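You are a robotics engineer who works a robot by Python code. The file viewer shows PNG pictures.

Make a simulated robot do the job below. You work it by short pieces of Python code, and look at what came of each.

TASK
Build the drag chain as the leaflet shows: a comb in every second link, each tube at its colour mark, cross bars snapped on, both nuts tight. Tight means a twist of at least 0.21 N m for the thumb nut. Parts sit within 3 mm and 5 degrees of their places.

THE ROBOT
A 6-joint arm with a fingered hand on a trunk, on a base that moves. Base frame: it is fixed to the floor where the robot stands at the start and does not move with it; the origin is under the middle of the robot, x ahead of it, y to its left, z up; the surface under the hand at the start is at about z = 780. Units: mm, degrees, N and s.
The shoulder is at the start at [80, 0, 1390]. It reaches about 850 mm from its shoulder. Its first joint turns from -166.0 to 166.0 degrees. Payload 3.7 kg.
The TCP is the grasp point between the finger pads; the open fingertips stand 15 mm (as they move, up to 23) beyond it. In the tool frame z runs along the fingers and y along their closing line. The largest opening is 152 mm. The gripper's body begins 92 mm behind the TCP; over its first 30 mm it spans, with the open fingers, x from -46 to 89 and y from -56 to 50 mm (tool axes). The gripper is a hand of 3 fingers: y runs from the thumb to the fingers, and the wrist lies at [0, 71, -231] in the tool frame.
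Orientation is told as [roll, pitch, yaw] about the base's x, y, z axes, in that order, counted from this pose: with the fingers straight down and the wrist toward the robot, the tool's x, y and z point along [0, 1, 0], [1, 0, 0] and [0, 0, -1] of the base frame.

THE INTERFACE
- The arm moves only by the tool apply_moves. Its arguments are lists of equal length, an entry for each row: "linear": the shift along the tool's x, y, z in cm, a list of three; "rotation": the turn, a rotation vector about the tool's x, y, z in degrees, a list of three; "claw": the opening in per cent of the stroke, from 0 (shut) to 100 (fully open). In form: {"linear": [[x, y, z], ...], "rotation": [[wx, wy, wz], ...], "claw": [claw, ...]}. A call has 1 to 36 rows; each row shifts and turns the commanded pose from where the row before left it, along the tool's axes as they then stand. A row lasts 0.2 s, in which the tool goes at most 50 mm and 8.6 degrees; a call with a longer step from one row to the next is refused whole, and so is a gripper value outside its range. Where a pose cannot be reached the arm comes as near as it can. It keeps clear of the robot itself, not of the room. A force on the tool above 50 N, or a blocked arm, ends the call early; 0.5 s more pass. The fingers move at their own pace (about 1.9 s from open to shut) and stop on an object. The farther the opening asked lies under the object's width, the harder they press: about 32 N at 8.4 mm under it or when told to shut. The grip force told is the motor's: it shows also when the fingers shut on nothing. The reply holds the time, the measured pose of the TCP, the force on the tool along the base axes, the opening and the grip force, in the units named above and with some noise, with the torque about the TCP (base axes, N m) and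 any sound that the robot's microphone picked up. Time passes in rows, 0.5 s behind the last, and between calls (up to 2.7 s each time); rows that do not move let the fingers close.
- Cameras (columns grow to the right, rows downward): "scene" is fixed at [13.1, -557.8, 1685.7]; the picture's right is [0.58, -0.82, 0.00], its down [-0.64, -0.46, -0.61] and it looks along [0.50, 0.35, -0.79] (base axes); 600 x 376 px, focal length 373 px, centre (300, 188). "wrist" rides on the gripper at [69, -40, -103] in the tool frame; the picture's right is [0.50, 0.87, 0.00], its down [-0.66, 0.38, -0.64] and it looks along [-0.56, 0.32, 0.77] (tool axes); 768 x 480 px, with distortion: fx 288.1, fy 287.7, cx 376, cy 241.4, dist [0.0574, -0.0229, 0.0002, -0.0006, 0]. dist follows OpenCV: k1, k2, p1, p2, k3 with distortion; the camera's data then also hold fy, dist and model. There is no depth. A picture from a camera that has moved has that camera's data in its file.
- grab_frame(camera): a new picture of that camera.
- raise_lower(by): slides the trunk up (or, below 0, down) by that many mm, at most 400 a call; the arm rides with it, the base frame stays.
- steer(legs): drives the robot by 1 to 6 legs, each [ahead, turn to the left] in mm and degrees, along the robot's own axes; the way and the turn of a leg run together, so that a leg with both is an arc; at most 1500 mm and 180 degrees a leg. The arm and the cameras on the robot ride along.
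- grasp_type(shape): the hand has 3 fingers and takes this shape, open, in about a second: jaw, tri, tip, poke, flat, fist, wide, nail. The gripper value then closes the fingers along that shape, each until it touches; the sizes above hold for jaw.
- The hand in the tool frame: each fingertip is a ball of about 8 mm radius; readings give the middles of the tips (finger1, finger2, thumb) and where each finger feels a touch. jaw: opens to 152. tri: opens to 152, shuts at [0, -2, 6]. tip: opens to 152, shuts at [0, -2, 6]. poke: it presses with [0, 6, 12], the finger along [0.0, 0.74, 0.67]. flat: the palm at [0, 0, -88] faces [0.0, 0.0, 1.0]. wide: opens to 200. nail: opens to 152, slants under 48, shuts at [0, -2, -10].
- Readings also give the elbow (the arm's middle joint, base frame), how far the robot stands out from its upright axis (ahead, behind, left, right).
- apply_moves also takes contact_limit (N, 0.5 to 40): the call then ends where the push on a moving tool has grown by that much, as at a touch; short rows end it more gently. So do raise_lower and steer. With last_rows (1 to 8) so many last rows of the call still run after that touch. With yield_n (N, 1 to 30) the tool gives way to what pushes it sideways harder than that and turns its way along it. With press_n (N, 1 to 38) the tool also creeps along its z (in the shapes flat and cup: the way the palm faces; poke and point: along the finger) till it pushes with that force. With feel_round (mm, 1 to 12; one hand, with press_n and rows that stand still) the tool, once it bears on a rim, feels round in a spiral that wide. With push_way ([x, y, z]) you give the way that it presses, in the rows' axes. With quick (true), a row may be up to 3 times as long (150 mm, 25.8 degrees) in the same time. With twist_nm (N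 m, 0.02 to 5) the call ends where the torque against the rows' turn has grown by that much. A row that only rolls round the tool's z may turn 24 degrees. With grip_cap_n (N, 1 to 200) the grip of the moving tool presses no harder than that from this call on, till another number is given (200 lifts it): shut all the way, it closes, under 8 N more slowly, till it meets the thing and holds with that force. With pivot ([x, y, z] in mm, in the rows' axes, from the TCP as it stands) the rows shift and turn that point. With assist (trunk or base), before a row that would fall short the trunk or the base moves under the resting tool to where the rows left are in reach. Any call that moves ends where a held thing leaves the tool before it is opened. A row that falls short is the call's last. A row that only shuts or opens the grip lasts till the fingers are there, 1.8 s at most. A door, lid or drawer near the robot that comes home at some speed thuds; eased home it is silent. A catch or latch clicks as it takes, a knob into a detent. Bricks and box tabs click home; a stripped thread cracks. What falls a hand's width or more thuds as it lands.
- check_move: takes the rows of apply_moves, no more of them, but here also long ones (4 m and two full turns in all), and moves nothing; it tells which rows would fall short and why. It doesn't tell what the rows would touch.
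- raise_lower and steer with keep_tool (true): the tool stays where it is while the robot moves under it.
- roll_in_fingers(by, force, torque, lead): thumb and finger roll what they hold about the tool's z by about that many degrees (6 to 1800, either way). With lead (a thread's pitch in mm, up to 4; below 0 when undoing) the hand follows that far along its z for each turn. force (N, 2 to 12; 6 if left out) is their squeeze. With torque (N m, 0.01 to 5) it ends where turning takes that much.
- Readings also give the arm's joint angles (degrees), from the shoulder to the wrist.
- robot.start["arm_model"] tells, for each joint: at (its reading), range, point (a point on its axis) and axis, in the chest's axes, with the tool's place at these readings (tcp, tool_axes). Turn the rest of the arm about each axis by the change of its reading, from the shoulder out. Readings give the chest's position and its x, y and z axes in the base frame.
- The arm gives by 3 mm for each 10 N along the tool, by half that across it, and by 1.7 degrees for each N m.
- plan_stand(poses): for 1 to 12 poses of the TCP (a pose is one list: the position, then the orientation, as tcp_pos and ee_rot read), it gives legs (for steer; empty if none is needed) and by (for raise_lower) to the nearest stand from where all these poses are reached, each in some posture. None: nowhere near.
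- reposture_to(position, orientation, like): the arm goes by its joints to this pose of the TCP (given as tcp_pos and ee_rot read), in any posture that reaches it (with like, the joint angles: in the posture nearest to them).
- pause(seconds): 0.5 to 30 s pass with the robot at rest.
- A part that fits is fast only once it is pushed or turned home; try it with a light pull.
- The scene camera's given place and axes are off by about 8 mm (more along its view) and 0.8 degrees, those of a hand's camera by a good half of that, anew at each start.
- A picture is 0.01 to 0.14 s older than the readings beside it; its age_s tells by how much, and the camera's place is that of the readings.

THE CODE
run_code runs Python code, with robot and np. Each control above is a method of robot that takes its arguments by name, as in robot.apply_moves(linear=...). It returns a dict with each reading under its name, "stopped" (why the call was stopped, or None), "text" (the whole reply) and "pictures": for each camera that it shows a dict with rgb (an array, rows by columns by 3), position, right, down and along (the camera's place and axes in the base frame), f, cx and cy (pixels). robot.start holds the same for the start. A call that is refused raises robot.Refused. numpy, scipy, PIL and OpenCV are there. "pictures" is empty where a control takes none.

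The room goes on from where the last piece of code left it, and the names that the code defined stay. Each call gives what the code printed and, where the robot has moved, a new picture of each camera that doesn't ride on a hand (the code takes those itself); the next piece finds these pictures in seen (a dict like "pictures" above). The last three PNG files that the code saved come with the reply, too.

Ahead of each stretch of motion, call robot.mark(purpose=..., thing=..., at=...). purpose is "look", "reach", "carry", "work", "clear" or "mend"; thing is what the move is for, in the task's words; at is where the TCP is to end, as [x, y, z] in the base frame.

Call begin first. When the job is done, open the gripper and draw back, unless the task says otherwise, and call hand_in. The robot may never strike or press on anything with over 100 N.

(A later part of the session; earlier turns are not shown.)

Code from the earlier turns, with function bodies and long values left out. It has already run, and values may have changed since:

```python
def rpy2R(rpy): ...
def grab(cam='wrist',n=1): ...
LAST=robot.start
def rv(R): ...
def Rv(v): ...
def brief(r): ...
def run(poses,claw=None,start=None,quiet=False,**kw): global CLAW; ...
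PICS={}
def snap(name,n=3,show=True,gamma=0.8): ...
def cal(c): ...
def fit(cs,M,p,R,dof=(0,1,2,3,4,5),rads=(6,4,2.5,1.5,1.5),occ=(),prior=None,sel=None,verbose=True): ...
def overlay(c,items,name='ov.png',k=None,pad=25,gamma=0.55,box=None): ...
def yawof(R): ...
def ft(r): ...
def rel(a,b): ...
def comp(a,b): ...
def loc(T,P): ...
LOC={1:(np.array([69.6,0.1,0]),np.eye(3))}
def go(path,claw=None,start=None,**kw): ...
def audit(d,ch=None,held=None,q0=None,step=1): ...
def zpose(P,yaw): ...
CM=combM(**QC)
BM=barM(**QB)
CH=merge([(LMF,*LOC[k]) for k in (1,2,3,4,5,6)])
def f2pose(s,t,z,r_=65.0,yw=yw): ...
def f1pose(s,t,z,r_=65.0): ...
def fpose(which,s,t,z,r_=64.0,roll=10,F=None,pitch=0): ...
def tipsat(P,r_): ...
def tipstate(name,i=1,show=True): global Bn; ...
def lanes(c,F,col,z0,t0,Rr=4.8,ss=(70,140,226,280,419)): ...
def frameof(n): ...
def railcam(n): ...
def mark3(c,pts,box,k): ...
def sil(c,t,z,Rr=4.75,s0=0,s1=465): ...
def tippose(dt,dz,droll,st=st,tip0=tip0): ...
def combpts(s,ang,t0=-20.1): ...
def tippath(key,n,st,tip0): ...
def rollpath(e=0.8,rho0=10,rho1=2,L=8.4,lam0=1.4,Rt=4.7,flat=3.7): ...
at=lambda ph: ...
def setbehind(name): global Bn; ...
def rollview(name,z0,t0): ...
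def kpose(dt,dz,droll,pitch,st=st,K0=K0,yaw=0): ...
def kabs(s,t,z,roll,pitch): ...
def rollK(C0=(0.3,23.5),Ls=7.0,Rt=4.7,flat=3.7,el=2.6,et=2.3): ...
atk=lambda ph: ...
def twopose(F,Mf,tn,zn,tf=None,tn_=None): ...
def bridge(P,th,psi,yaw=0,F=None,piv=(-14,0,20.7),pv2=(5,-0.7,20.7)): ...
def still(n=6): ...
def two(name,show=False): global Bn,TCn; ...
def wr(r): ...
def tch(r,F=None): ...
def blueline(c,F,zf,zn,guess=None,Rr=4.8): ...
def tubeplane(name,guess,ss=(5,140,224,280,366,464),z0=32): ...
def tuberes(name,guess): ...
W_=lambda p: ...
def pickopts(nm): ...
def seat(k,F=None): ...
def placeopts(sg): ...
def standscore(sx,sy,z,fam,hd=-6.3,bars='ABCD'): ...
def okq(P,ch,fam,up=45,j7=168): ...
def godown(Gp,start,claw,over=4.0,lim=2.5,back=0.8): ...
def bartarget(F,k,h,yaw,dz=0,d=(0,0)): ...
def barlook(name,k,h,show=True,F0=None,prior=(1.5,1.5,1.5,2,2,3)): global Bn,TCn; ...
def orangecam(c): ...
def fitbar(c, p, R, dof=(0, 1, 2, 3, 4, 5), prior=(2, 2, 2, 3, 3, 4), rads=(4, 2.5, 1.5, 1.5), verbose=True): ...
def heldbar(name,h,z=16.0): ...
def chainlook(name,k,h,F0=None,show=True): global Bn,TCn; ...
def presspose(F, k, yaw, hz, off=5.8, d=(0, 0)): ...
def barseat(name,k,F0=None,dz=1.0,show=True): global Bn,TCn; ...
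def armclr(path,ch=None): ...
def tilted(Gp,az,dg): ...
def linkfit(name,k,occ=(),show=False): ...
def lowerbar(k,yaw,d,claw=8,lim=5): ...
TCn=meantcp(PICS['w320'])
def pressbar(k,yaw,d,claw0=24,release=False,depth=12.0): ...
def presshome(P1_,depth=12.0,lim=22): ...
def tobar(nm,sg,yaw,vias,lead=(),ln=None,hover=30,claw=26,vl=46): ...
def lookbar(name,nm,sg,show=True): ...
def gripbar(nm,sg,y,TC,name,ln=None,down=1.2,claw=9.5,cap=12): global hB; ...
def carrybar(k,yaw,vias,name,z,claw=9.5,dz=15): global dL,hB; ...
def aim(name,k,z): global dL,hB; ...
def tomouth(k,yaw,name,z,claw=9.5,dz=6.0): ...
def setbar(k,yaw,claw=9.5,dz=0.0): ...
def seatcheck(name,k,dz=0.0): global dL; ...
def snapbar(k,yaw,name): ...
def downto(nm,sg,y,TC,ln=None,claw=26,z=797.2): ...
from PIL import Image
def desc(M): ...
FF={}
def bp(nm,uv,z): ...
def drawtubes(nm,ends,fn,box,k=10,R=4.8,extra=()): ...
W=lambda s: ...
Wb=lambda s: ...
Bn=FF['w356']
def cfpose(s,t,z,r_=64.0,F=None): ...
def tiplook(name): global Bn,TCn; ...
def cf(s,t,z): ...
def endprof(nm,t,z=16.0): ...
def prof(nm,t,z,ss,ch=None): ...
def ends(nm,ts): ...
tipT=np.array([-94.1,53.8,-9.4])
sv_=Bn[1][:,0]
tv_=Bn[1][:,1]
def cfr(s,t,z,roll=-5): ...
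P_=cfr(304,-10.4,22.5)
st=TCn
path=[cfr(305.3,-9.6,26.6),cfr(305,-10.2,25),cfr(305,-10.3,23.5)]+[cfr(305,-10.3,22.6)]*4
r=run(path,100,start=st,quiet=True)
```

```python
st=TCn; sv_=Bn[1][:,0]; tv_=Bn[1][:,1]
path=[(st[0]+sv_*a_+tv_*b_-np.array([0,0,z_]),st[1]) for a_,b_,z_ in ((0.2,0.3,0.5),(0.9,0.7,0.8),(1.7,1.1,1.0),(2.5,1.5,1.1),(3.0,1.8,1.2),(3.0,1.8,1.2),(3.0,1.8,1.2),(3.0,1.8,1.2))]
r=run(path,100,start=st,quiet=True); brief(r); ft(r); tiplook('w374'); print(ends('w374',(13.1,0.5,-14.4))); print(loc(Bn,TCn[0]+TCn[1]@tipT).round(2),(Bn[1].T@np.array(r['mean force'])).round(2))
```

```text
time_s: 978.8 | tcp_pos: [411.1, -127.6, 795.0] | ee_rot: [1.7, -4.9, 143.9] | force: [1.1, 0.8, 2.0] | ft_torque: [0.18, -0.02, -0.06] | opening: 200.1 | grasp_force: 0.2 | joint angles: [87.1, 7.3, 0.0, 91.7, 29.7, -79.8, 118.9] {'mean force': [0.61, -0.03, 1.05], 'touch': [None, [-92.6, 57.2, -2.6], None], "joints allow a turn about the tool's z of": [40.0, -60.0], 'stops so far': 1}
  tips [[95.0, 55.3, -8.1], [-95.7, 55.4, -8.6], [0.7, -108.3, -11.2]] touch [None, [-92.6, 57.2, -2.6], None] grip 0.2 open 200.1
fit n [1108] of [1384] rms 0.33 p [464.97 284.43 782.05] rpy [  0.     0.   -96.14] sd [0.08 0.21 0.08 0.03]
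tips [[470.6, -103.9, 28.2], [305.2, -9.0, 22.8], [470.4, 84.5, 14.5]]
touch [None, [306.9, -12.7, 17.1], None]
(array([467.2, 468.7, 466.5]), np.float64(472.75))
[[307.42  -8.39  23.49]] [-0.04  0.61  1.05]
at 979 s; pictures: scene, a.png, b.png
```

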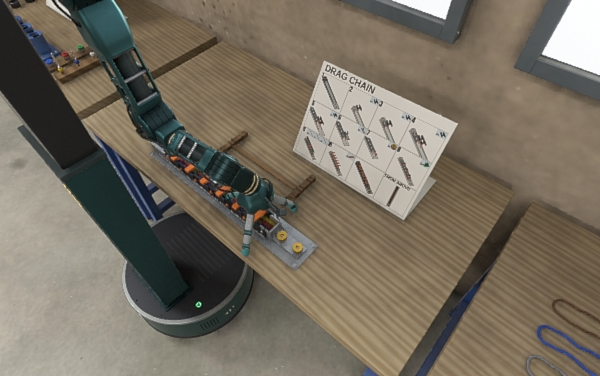

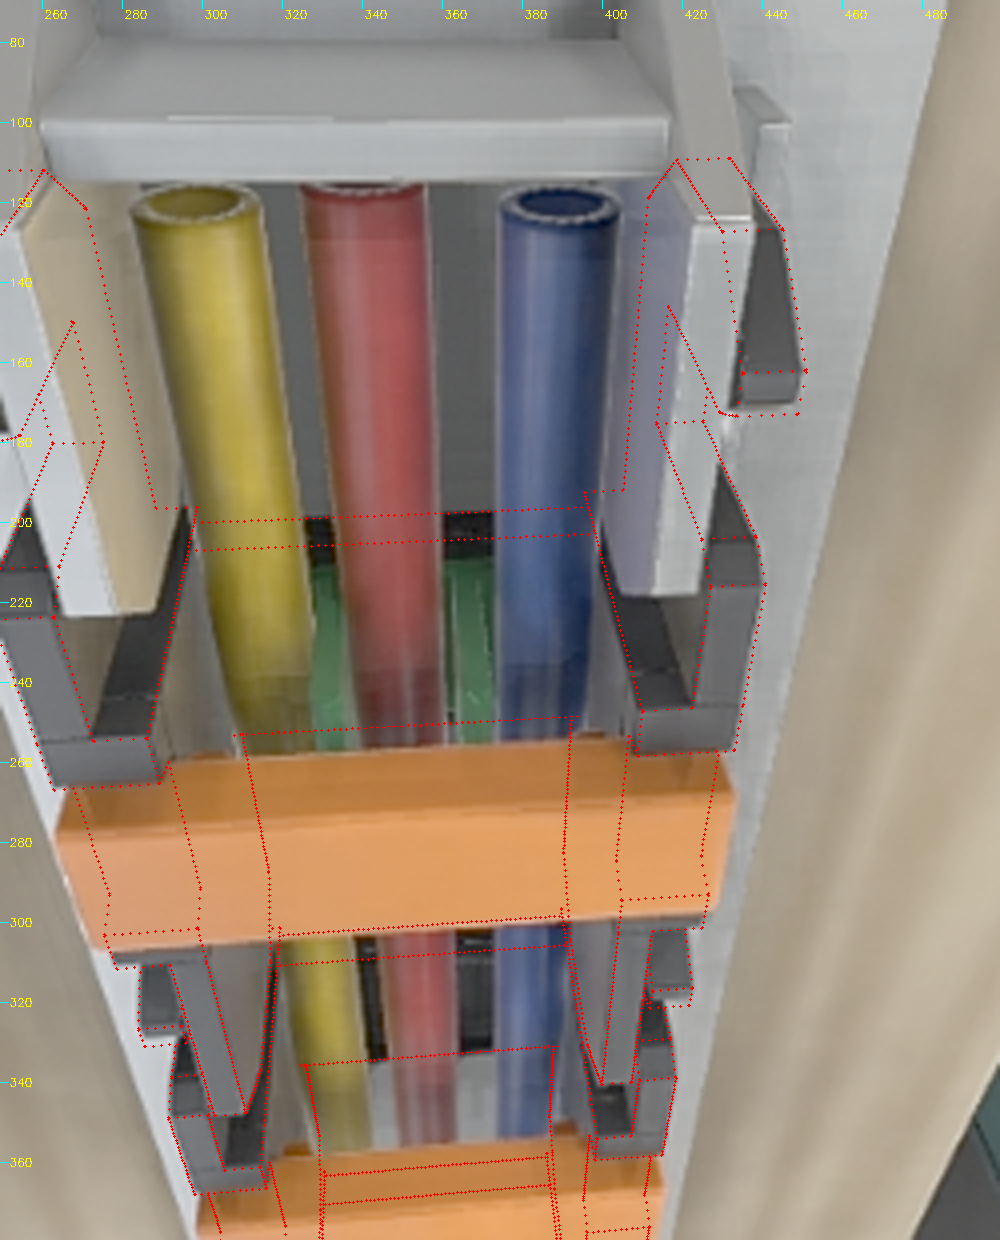

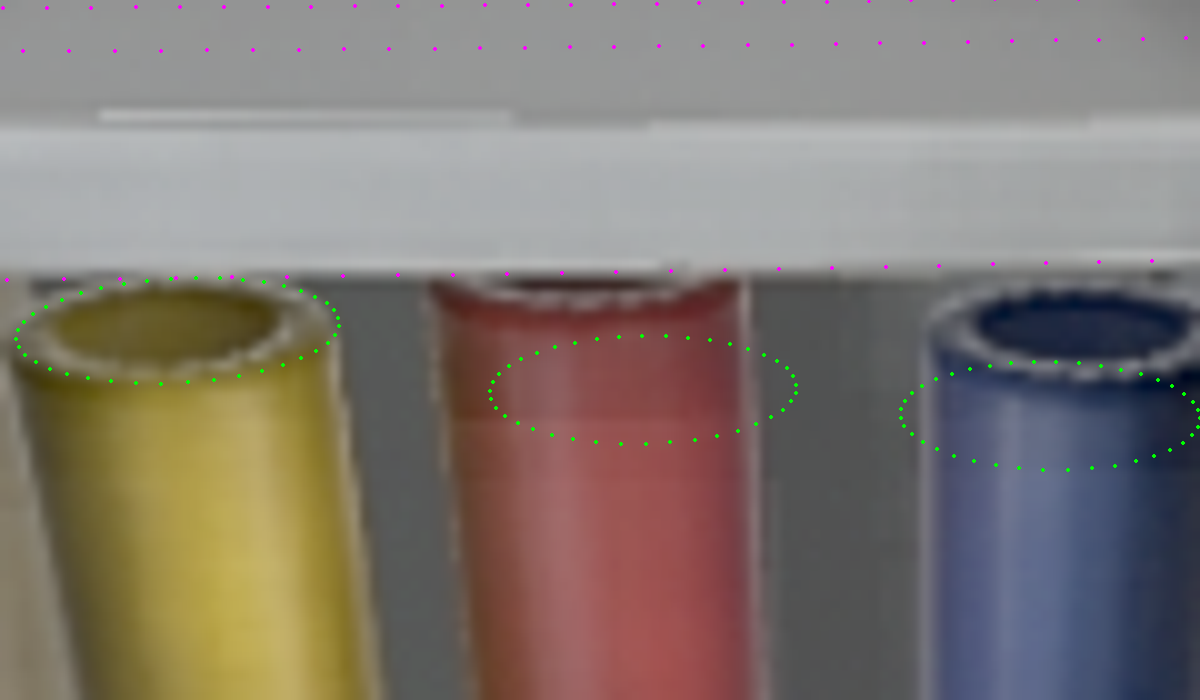

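```python
st=TCn; goal=zpose((455,-60,965),143.8)
ups=[(st[0]+np.array([0,0,z_])+sv_*0.4+tv_*b_,st[1]) for z_,b_ in ((2,0),(7,0.5),(17,1),(32,1.5))]
u0=ups[-1]; rest=[(u0[0]+np.r_[(goal[0]-u0[0])[:2]*f_**1.8,(goal[0]-u0[0])[2]*f_],u0[1]@Rv(rv(u0[1].T@goal[1])*f_)) for f_ in (0.16,0.35,0.55,0.73,0.88,0.97,1,1)]
path=ups+rest; audit(path); print(armclr(path))
robot.mark(purpose='clear',thing='drag chain',at=goal[0].round().tolist())
r=go(path,100,start=st); ft(r)
snap('w375',5,show=False); Image.fromarray((255*(PICS['w375']['rgb']/255.)**0.8).astype(np.uint8)).resize((1536,960),Image.BICUBIC).save('a.png')
p=grab('scene',5); Image.fromarray(p['rgb'][110:290,130:350]).resize((1320,1080),Image.BICUBIC).save('s.png')
```

```text
q min [  84.    6.   92.   29. -110.  119.] max [ 87.   8. 133.  35. -80. 144.] jump 7.0 leaf 213.0 wall 536.0 low [776, 781, 791, 806, 828, 855, 883, 909, 930, 943, 947, 947]
[345, 346, 349, 354, 361, 368, 374, 378, 381, 382, 382, 382]
time_s: 981.5 | tcp_pos: [456.1, -56.7, 964.4] | ee_rot: [0.7, 0.4, 144.1] | force: [0.0, 0.1, -0.6] | ft_torque: [-0.01, 0.02, -0.02] | opening: 199.6 | grasp_force: 0.1 | joint angles: [83.6, 4.8, 0.0, 133.9, 34.6, -109.4, 143.5] {"joints allow a turn about the tool's z of": [30.0, -10.0], 'stops so far': 1}
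   err [ 1.1  3.3 -0.6] [-0.8   0.09  0.3 ]
  tips [[95.0, 55.3, -8.1], [-94.4, 54.5, -7.3], [0.7, -108.3, -11.2]] touch None grip 0.1 open 199.6
at 982 s; pictures: scene, a.png, s.png
```

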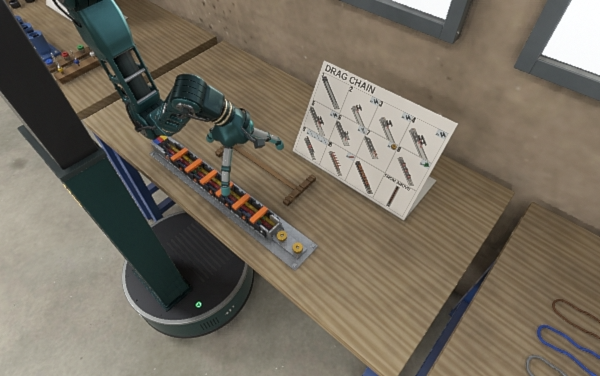

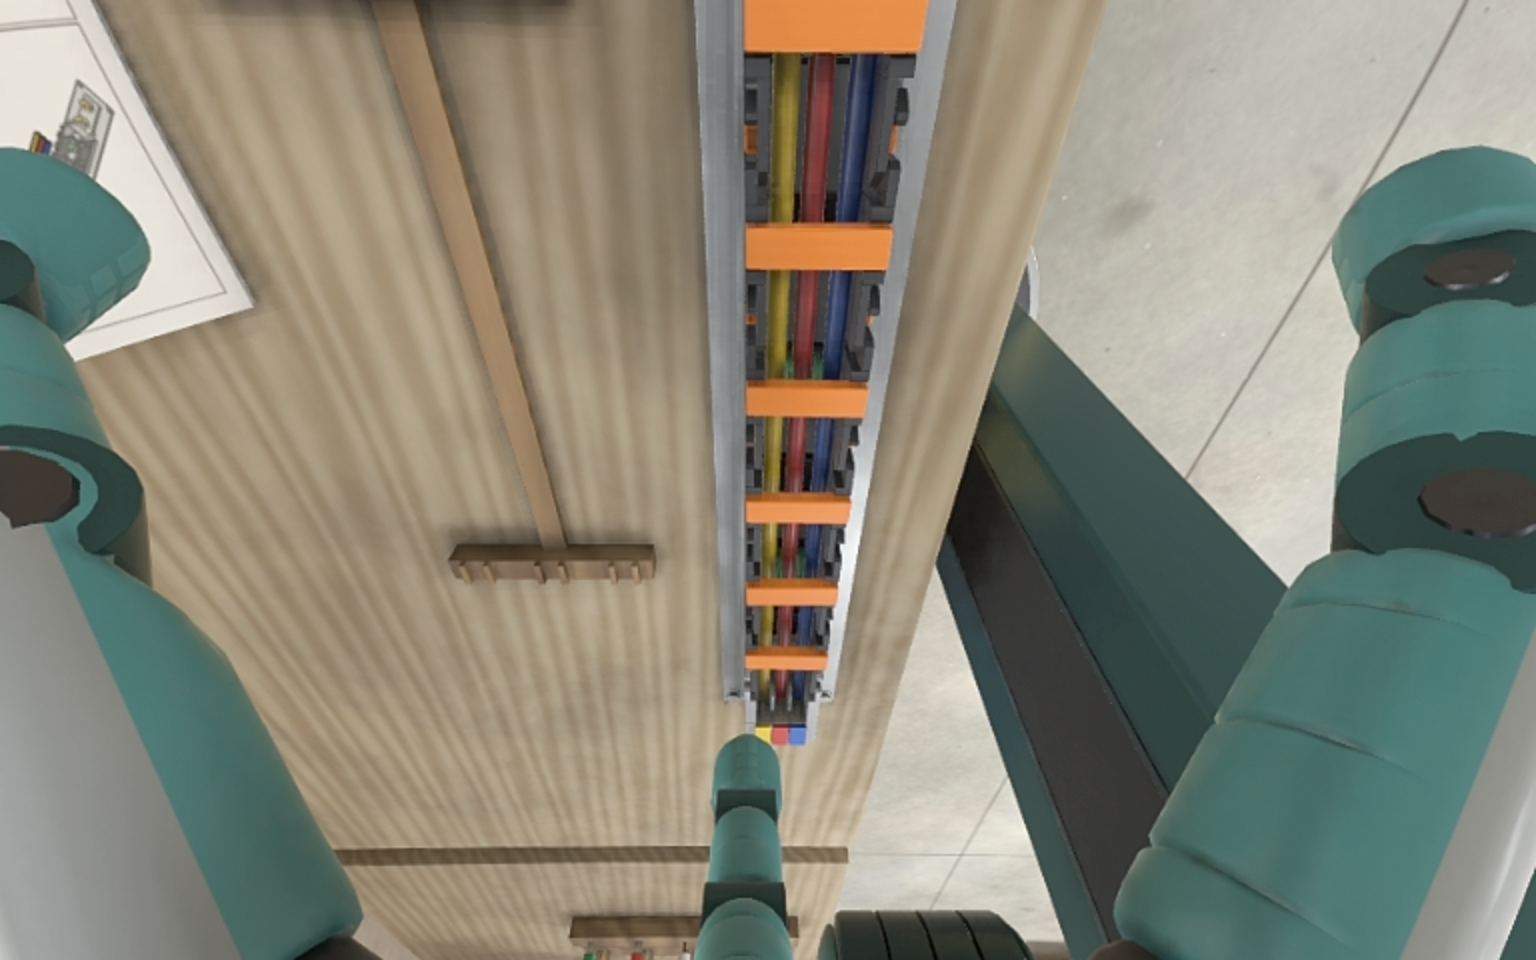

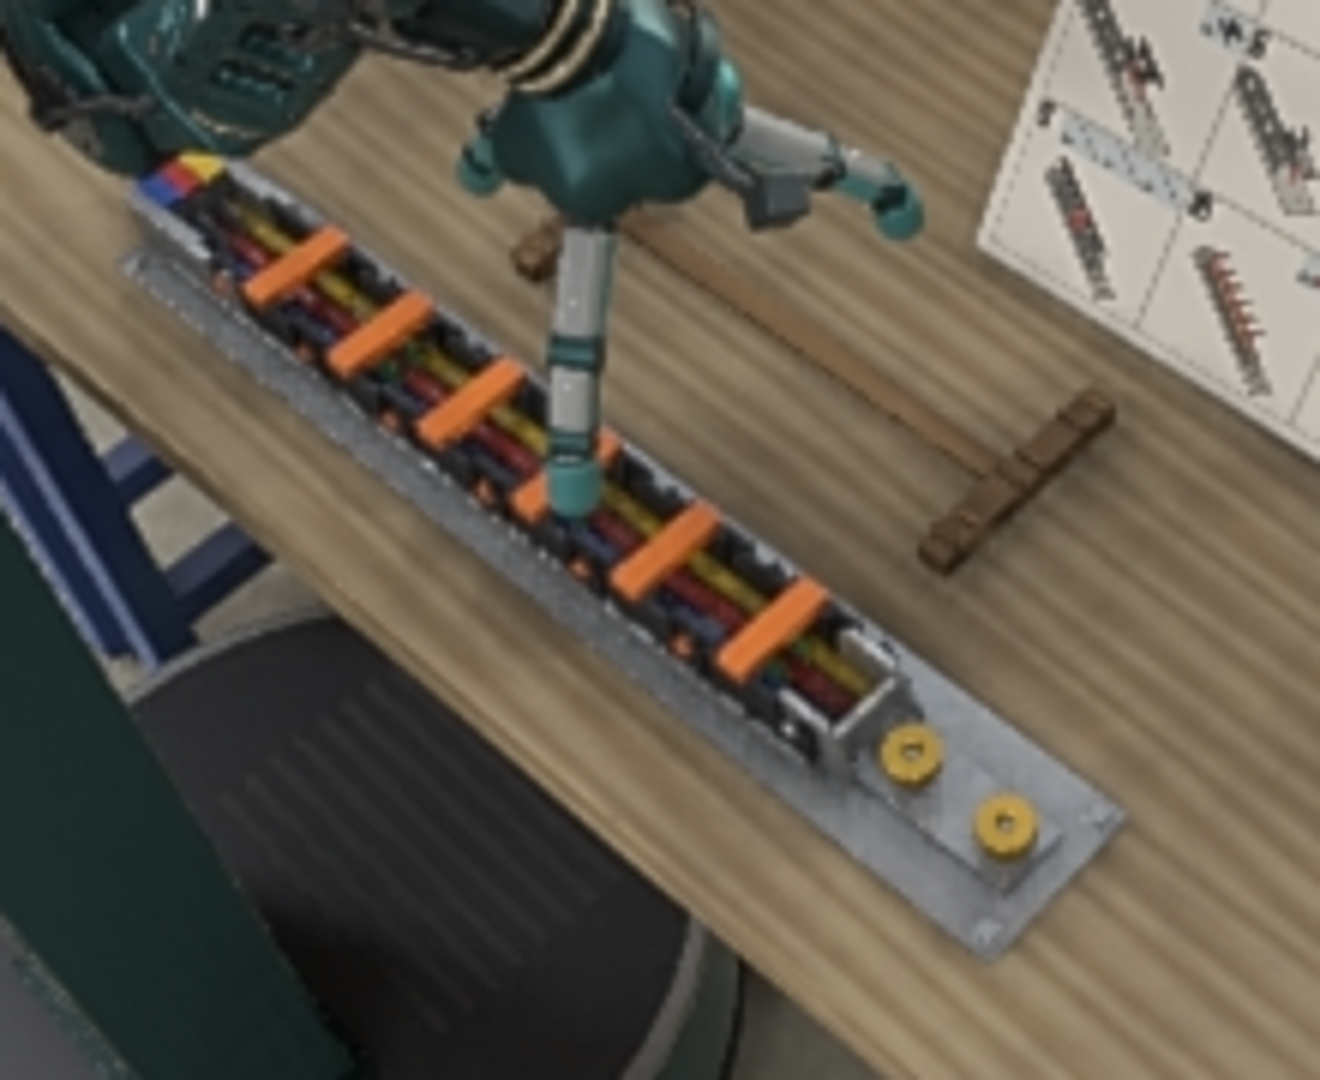

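```python
c=cal('w375'); F_=fit(c,CH,Bn[0],Bn[1],dof=(0,1,2,3,4,5),rads=(5,3,2,1.5,1.5),occ=[(BM,*seat(k,Bn)) for k in range(1,7)],prior=(5,5,5,1,1,1))
for k in range(1,7):
    S0=comp(F_,(LOC[k][0]+[0,0,28.2],np.eye(3))); b=fit(c,BM,*S0,dof=(0,1,2,3,5),rads=(3,2,1.5,1.5),prior=(0.4,0.6,3,9,5,2),occ=[(CH,*F_)],verbose=False); e=rel(S0,b); print(k,e[0].round(1),rv(e[1]).round(1))
cs=[(CM,*comp(F_,(LOC[k][0]+[0,0,3.0],np.eye(3)))) for k in (2,4)]
overlay(c,cs,'a.png',k=9,box=(360,155,450,230)); overlay(c,cs,'b.png',k=9,box=(355,260,440,380))
a=start_rgb=robot.start['pictures']['scene']['rgb']; p=grab('scene',3)['rgb']; Image.fromarray(np.vstack([a,p])).resize((1200,1504),Image.BICUBIC).save('c.png')
```

```text
fit n [2409] of [2684] rms 0.3 p [465.71 283.32 784.43] rpy [ -1.33  -0.61 -96.11] sd [0.13 0.17 0.3  0.21 0.09 0.03]
1 [-0.   0.2 -0.2] [ 1.2 -0.   0.2]
2 [ 0.  -0.3 -0.6] [ 2.1 -0.  -0.1]
3 [ 0.   0.3 -1.3] [1.2 0.  0.1]
4 [-0.1  0.1 -0.4] [-0.2 -0.   0.2]
5 [-0.4  0.3  1.8] [ 1.7 -0.  -0.2]
6 [ 0.   0.2 -2.3] [-0.3  0.  -0.1]
at 982 s; pictures: a.png, b.png, c.png
```

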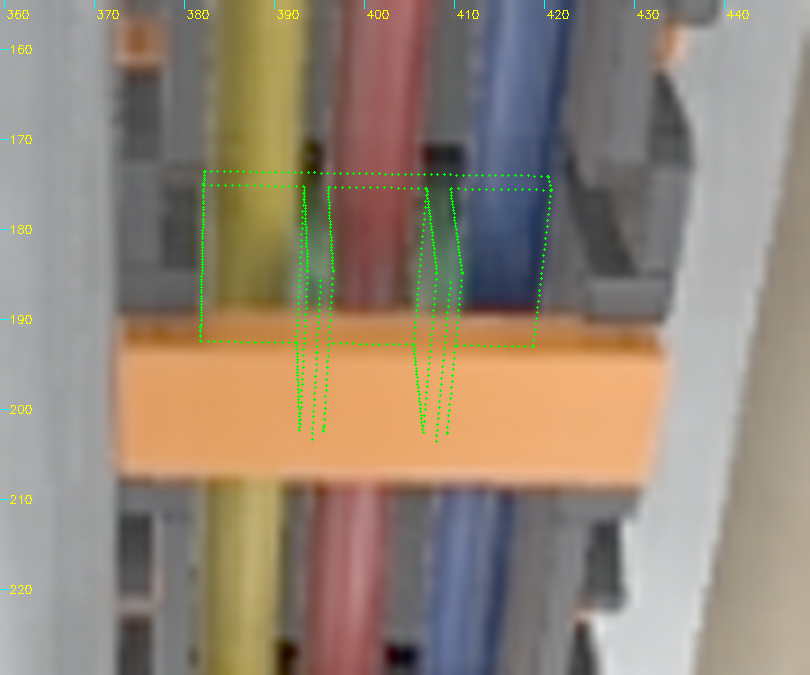

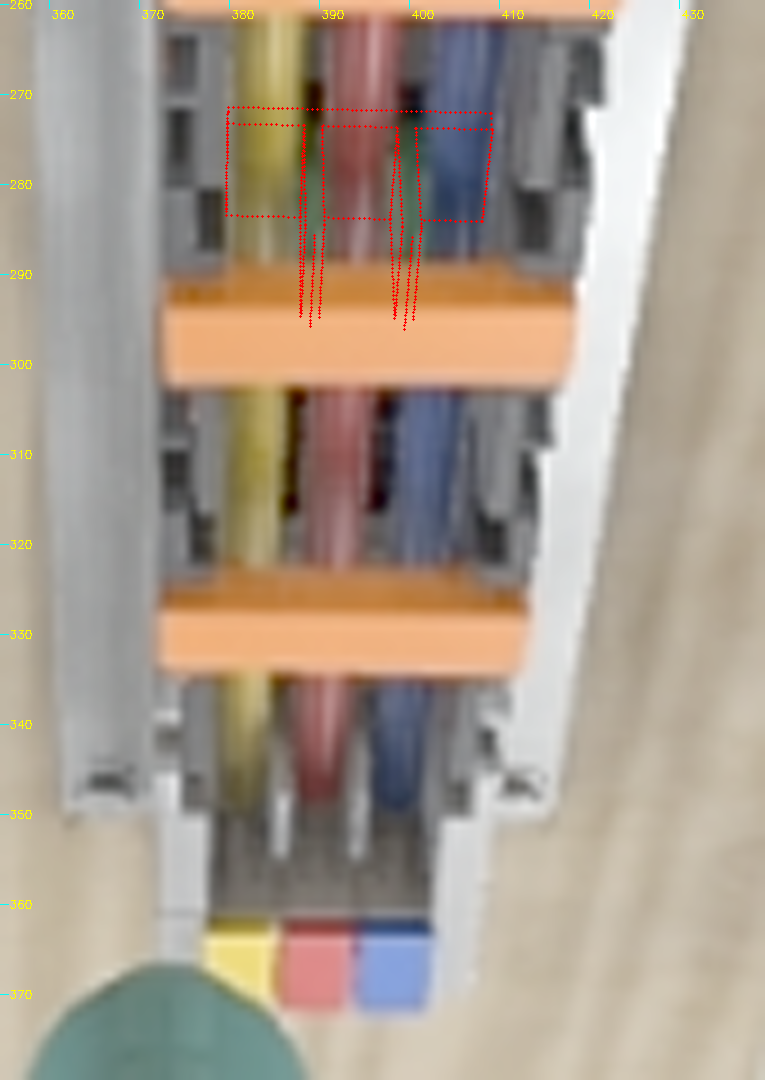

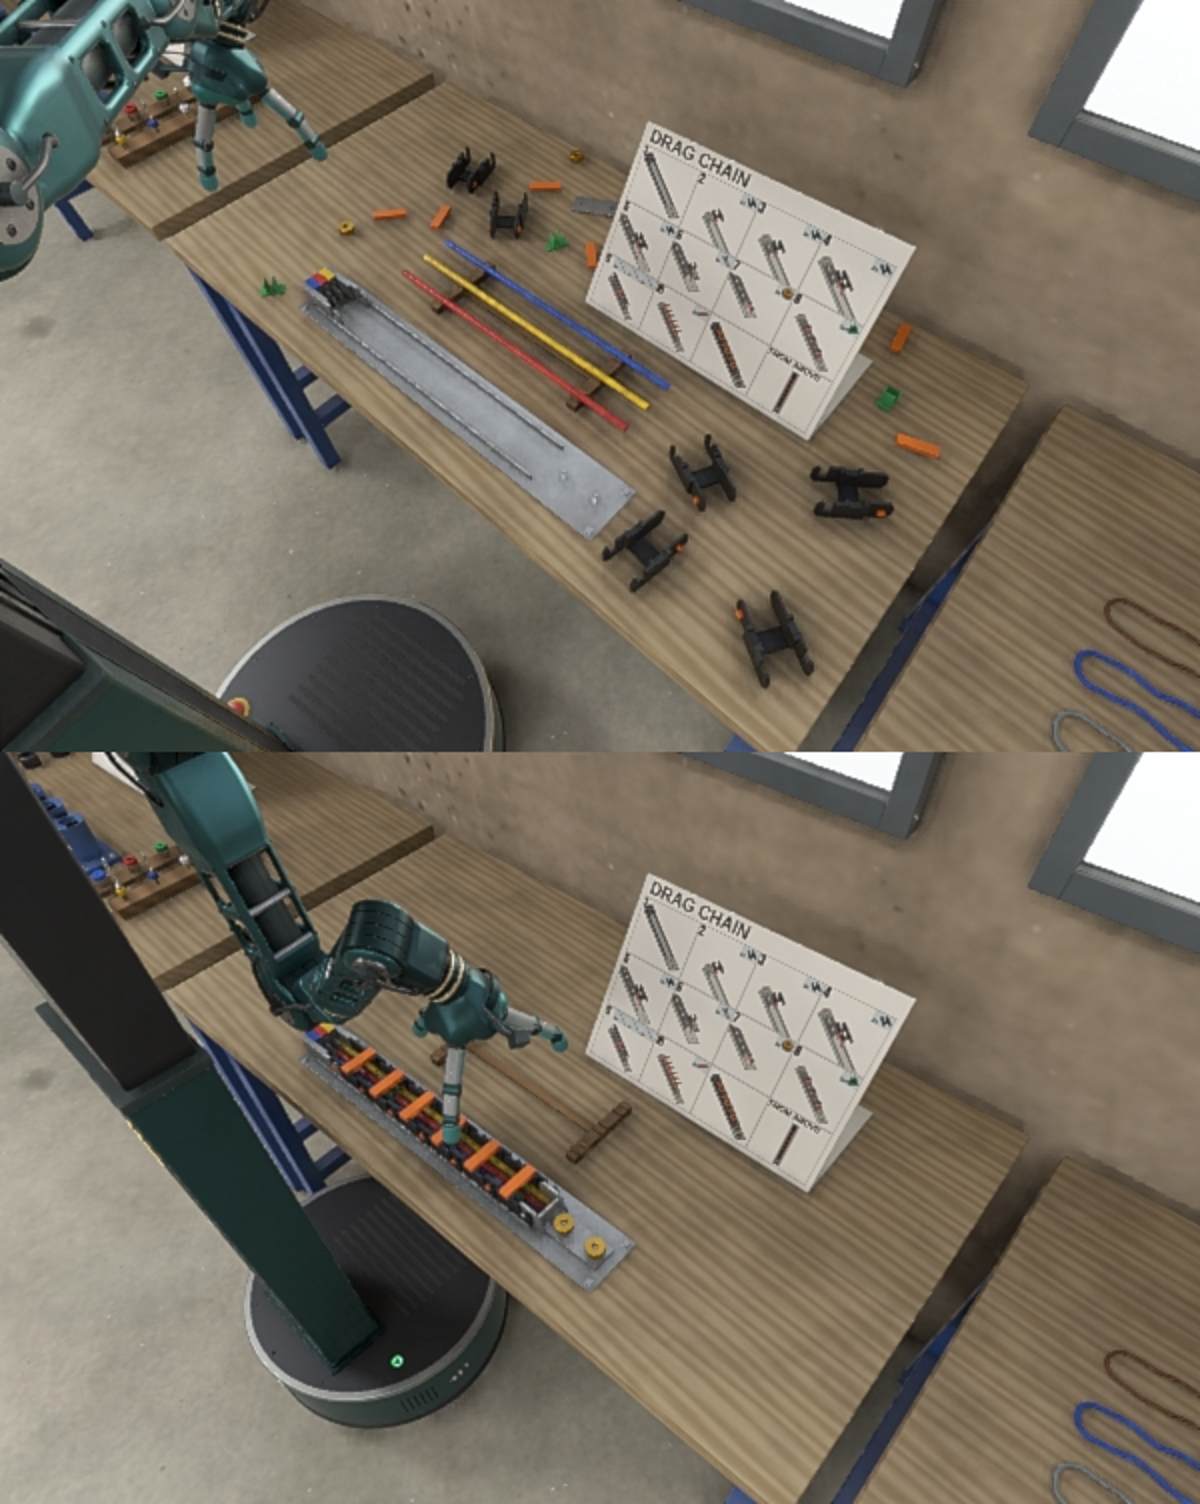

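```python
for nm in ('w357','w363','w367','w372','w374'):
    c=cal(nm); F_=FF[nm]; out=[]
    for k in (4,5,6):
        S0=comp(F_,(LOC[k][0]+[0,0,28.2],np.eye(3)))
        try:
            b=fit(c,BM,*S0,dof=(0,1,2,3,5),rads=(3,2,1.5,1.5),prior=(0.3,0.5,3,9,5,2),occ=[(CH,*F_)],verbose=False); e=rel(S0,b); out.append((k,e[0].round(1).tolist(),rv(e[1])[0].round(1)))
        except Exception as ex: out.append((k,None))
    print(nm,out)
c=cal('w375'); F_=fit(c,CH,Bn[0],Bn[1],dof=(0,1,2,3,4,5),rads=(5,3,2,1.5,1.5),occ=[(BM,*seat(k,Bn)) for k in range(1,7)],prior=(5,5,5,1,1,1),verbose=False)
overlay(c,[(BM,*comp(F_,(LOC[5][0]+[0,0,27.7],np.eye(3))))],'a.png',k=9,box=(360,85,470,160))
c=cal('w374'); overlay(c,[(BM,*comp(FF['w374'],(LOC[5][0]+[0,0,27.7],np.eye(3))))],'b.png',k=8,box=(290,330,430,410))
```

```text
w357 [(4, [-0.0, -0.1, -0.4], np.float64(-0.8)), (5, [0.0, -0.1, -0.6], np.float64(-0.6)), (6, [0.1, -0.0, -0.6], np.float64(0.9))]
w363 [(4, [0.0, -0.1, -0.7], np.float64(-0.1)), (5, [0.1, -0.2, -0.6], np.float64(-0.4)), (6, [0.0, -0.0, -0.6], np.float64(0.2))]
w367 [(4, [0.0, -0.1, -0.6], np.float64(-0.5)), (5, [0.1, -0.1, -0.8], np.float64(0.6)), (6, [0.0, -0.0, -0.5], np.float64(0.2))]
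w372 [(4, [-0.0, -0.1, -0.3], np.float64(-0.4)), (5, [-0.0, -0.1, -0.5], np.float64(0.4)), (6, [-0.0, 0.0, -0.7], np.float64(-0.4))]
w374 [(4, [-0.0, 0.0, -0.1], np.float64(-0.5)), (5, [0.0, 0.2, -0.4], np.float64(0.3)), (6, [0.1, 0.3, -0.5], np.float64(-0.2))]
at 982 s; pictures: a.png, b.png
```

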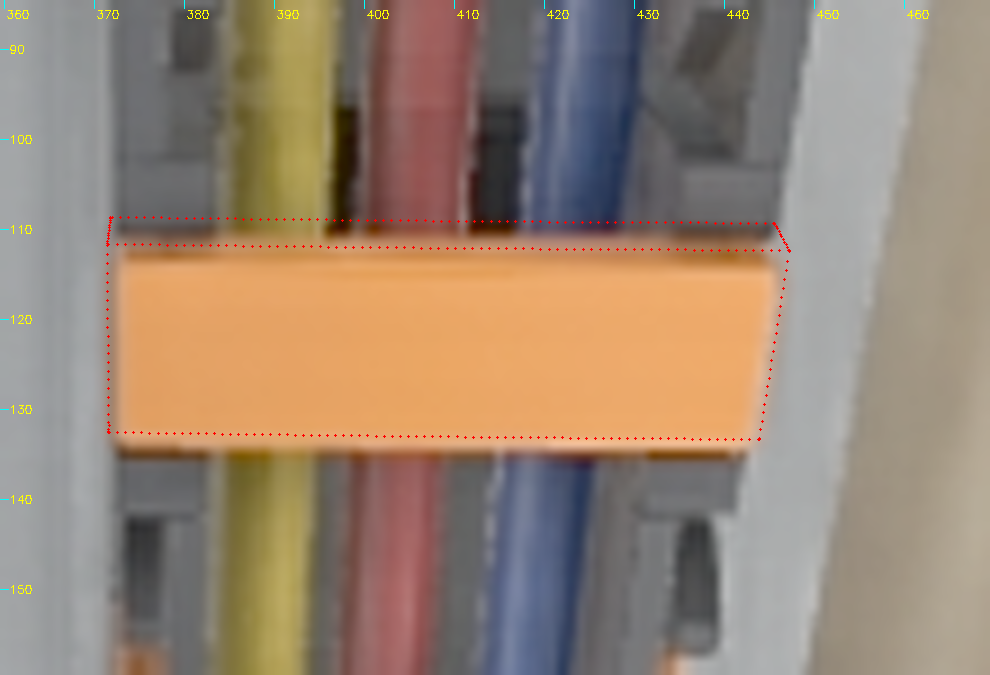

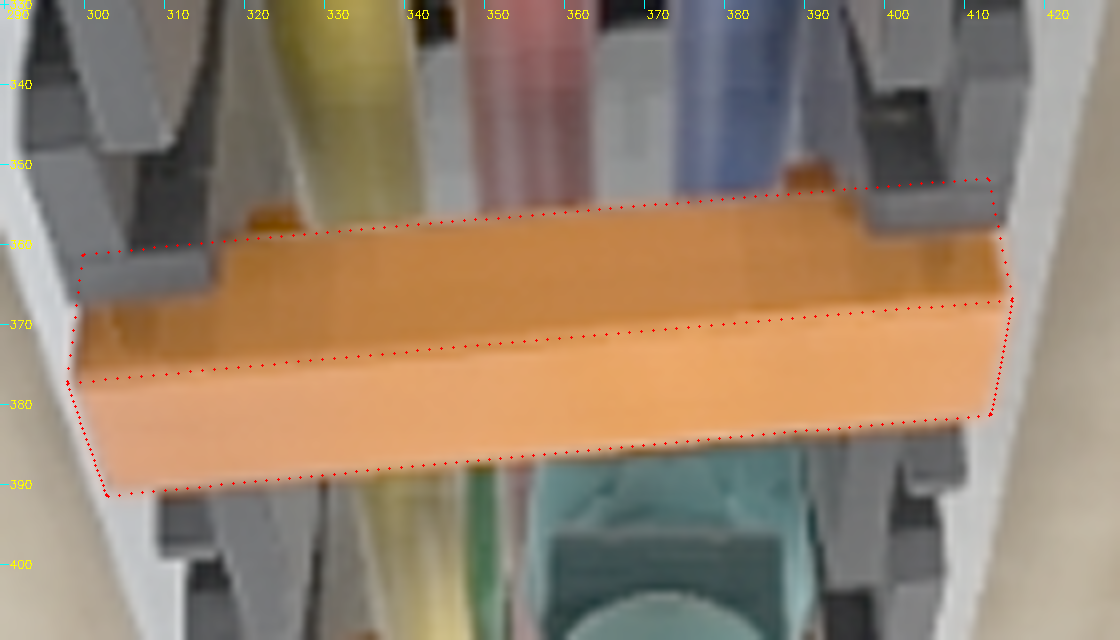

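Request:
hand_in()

```text
Handed in.
```

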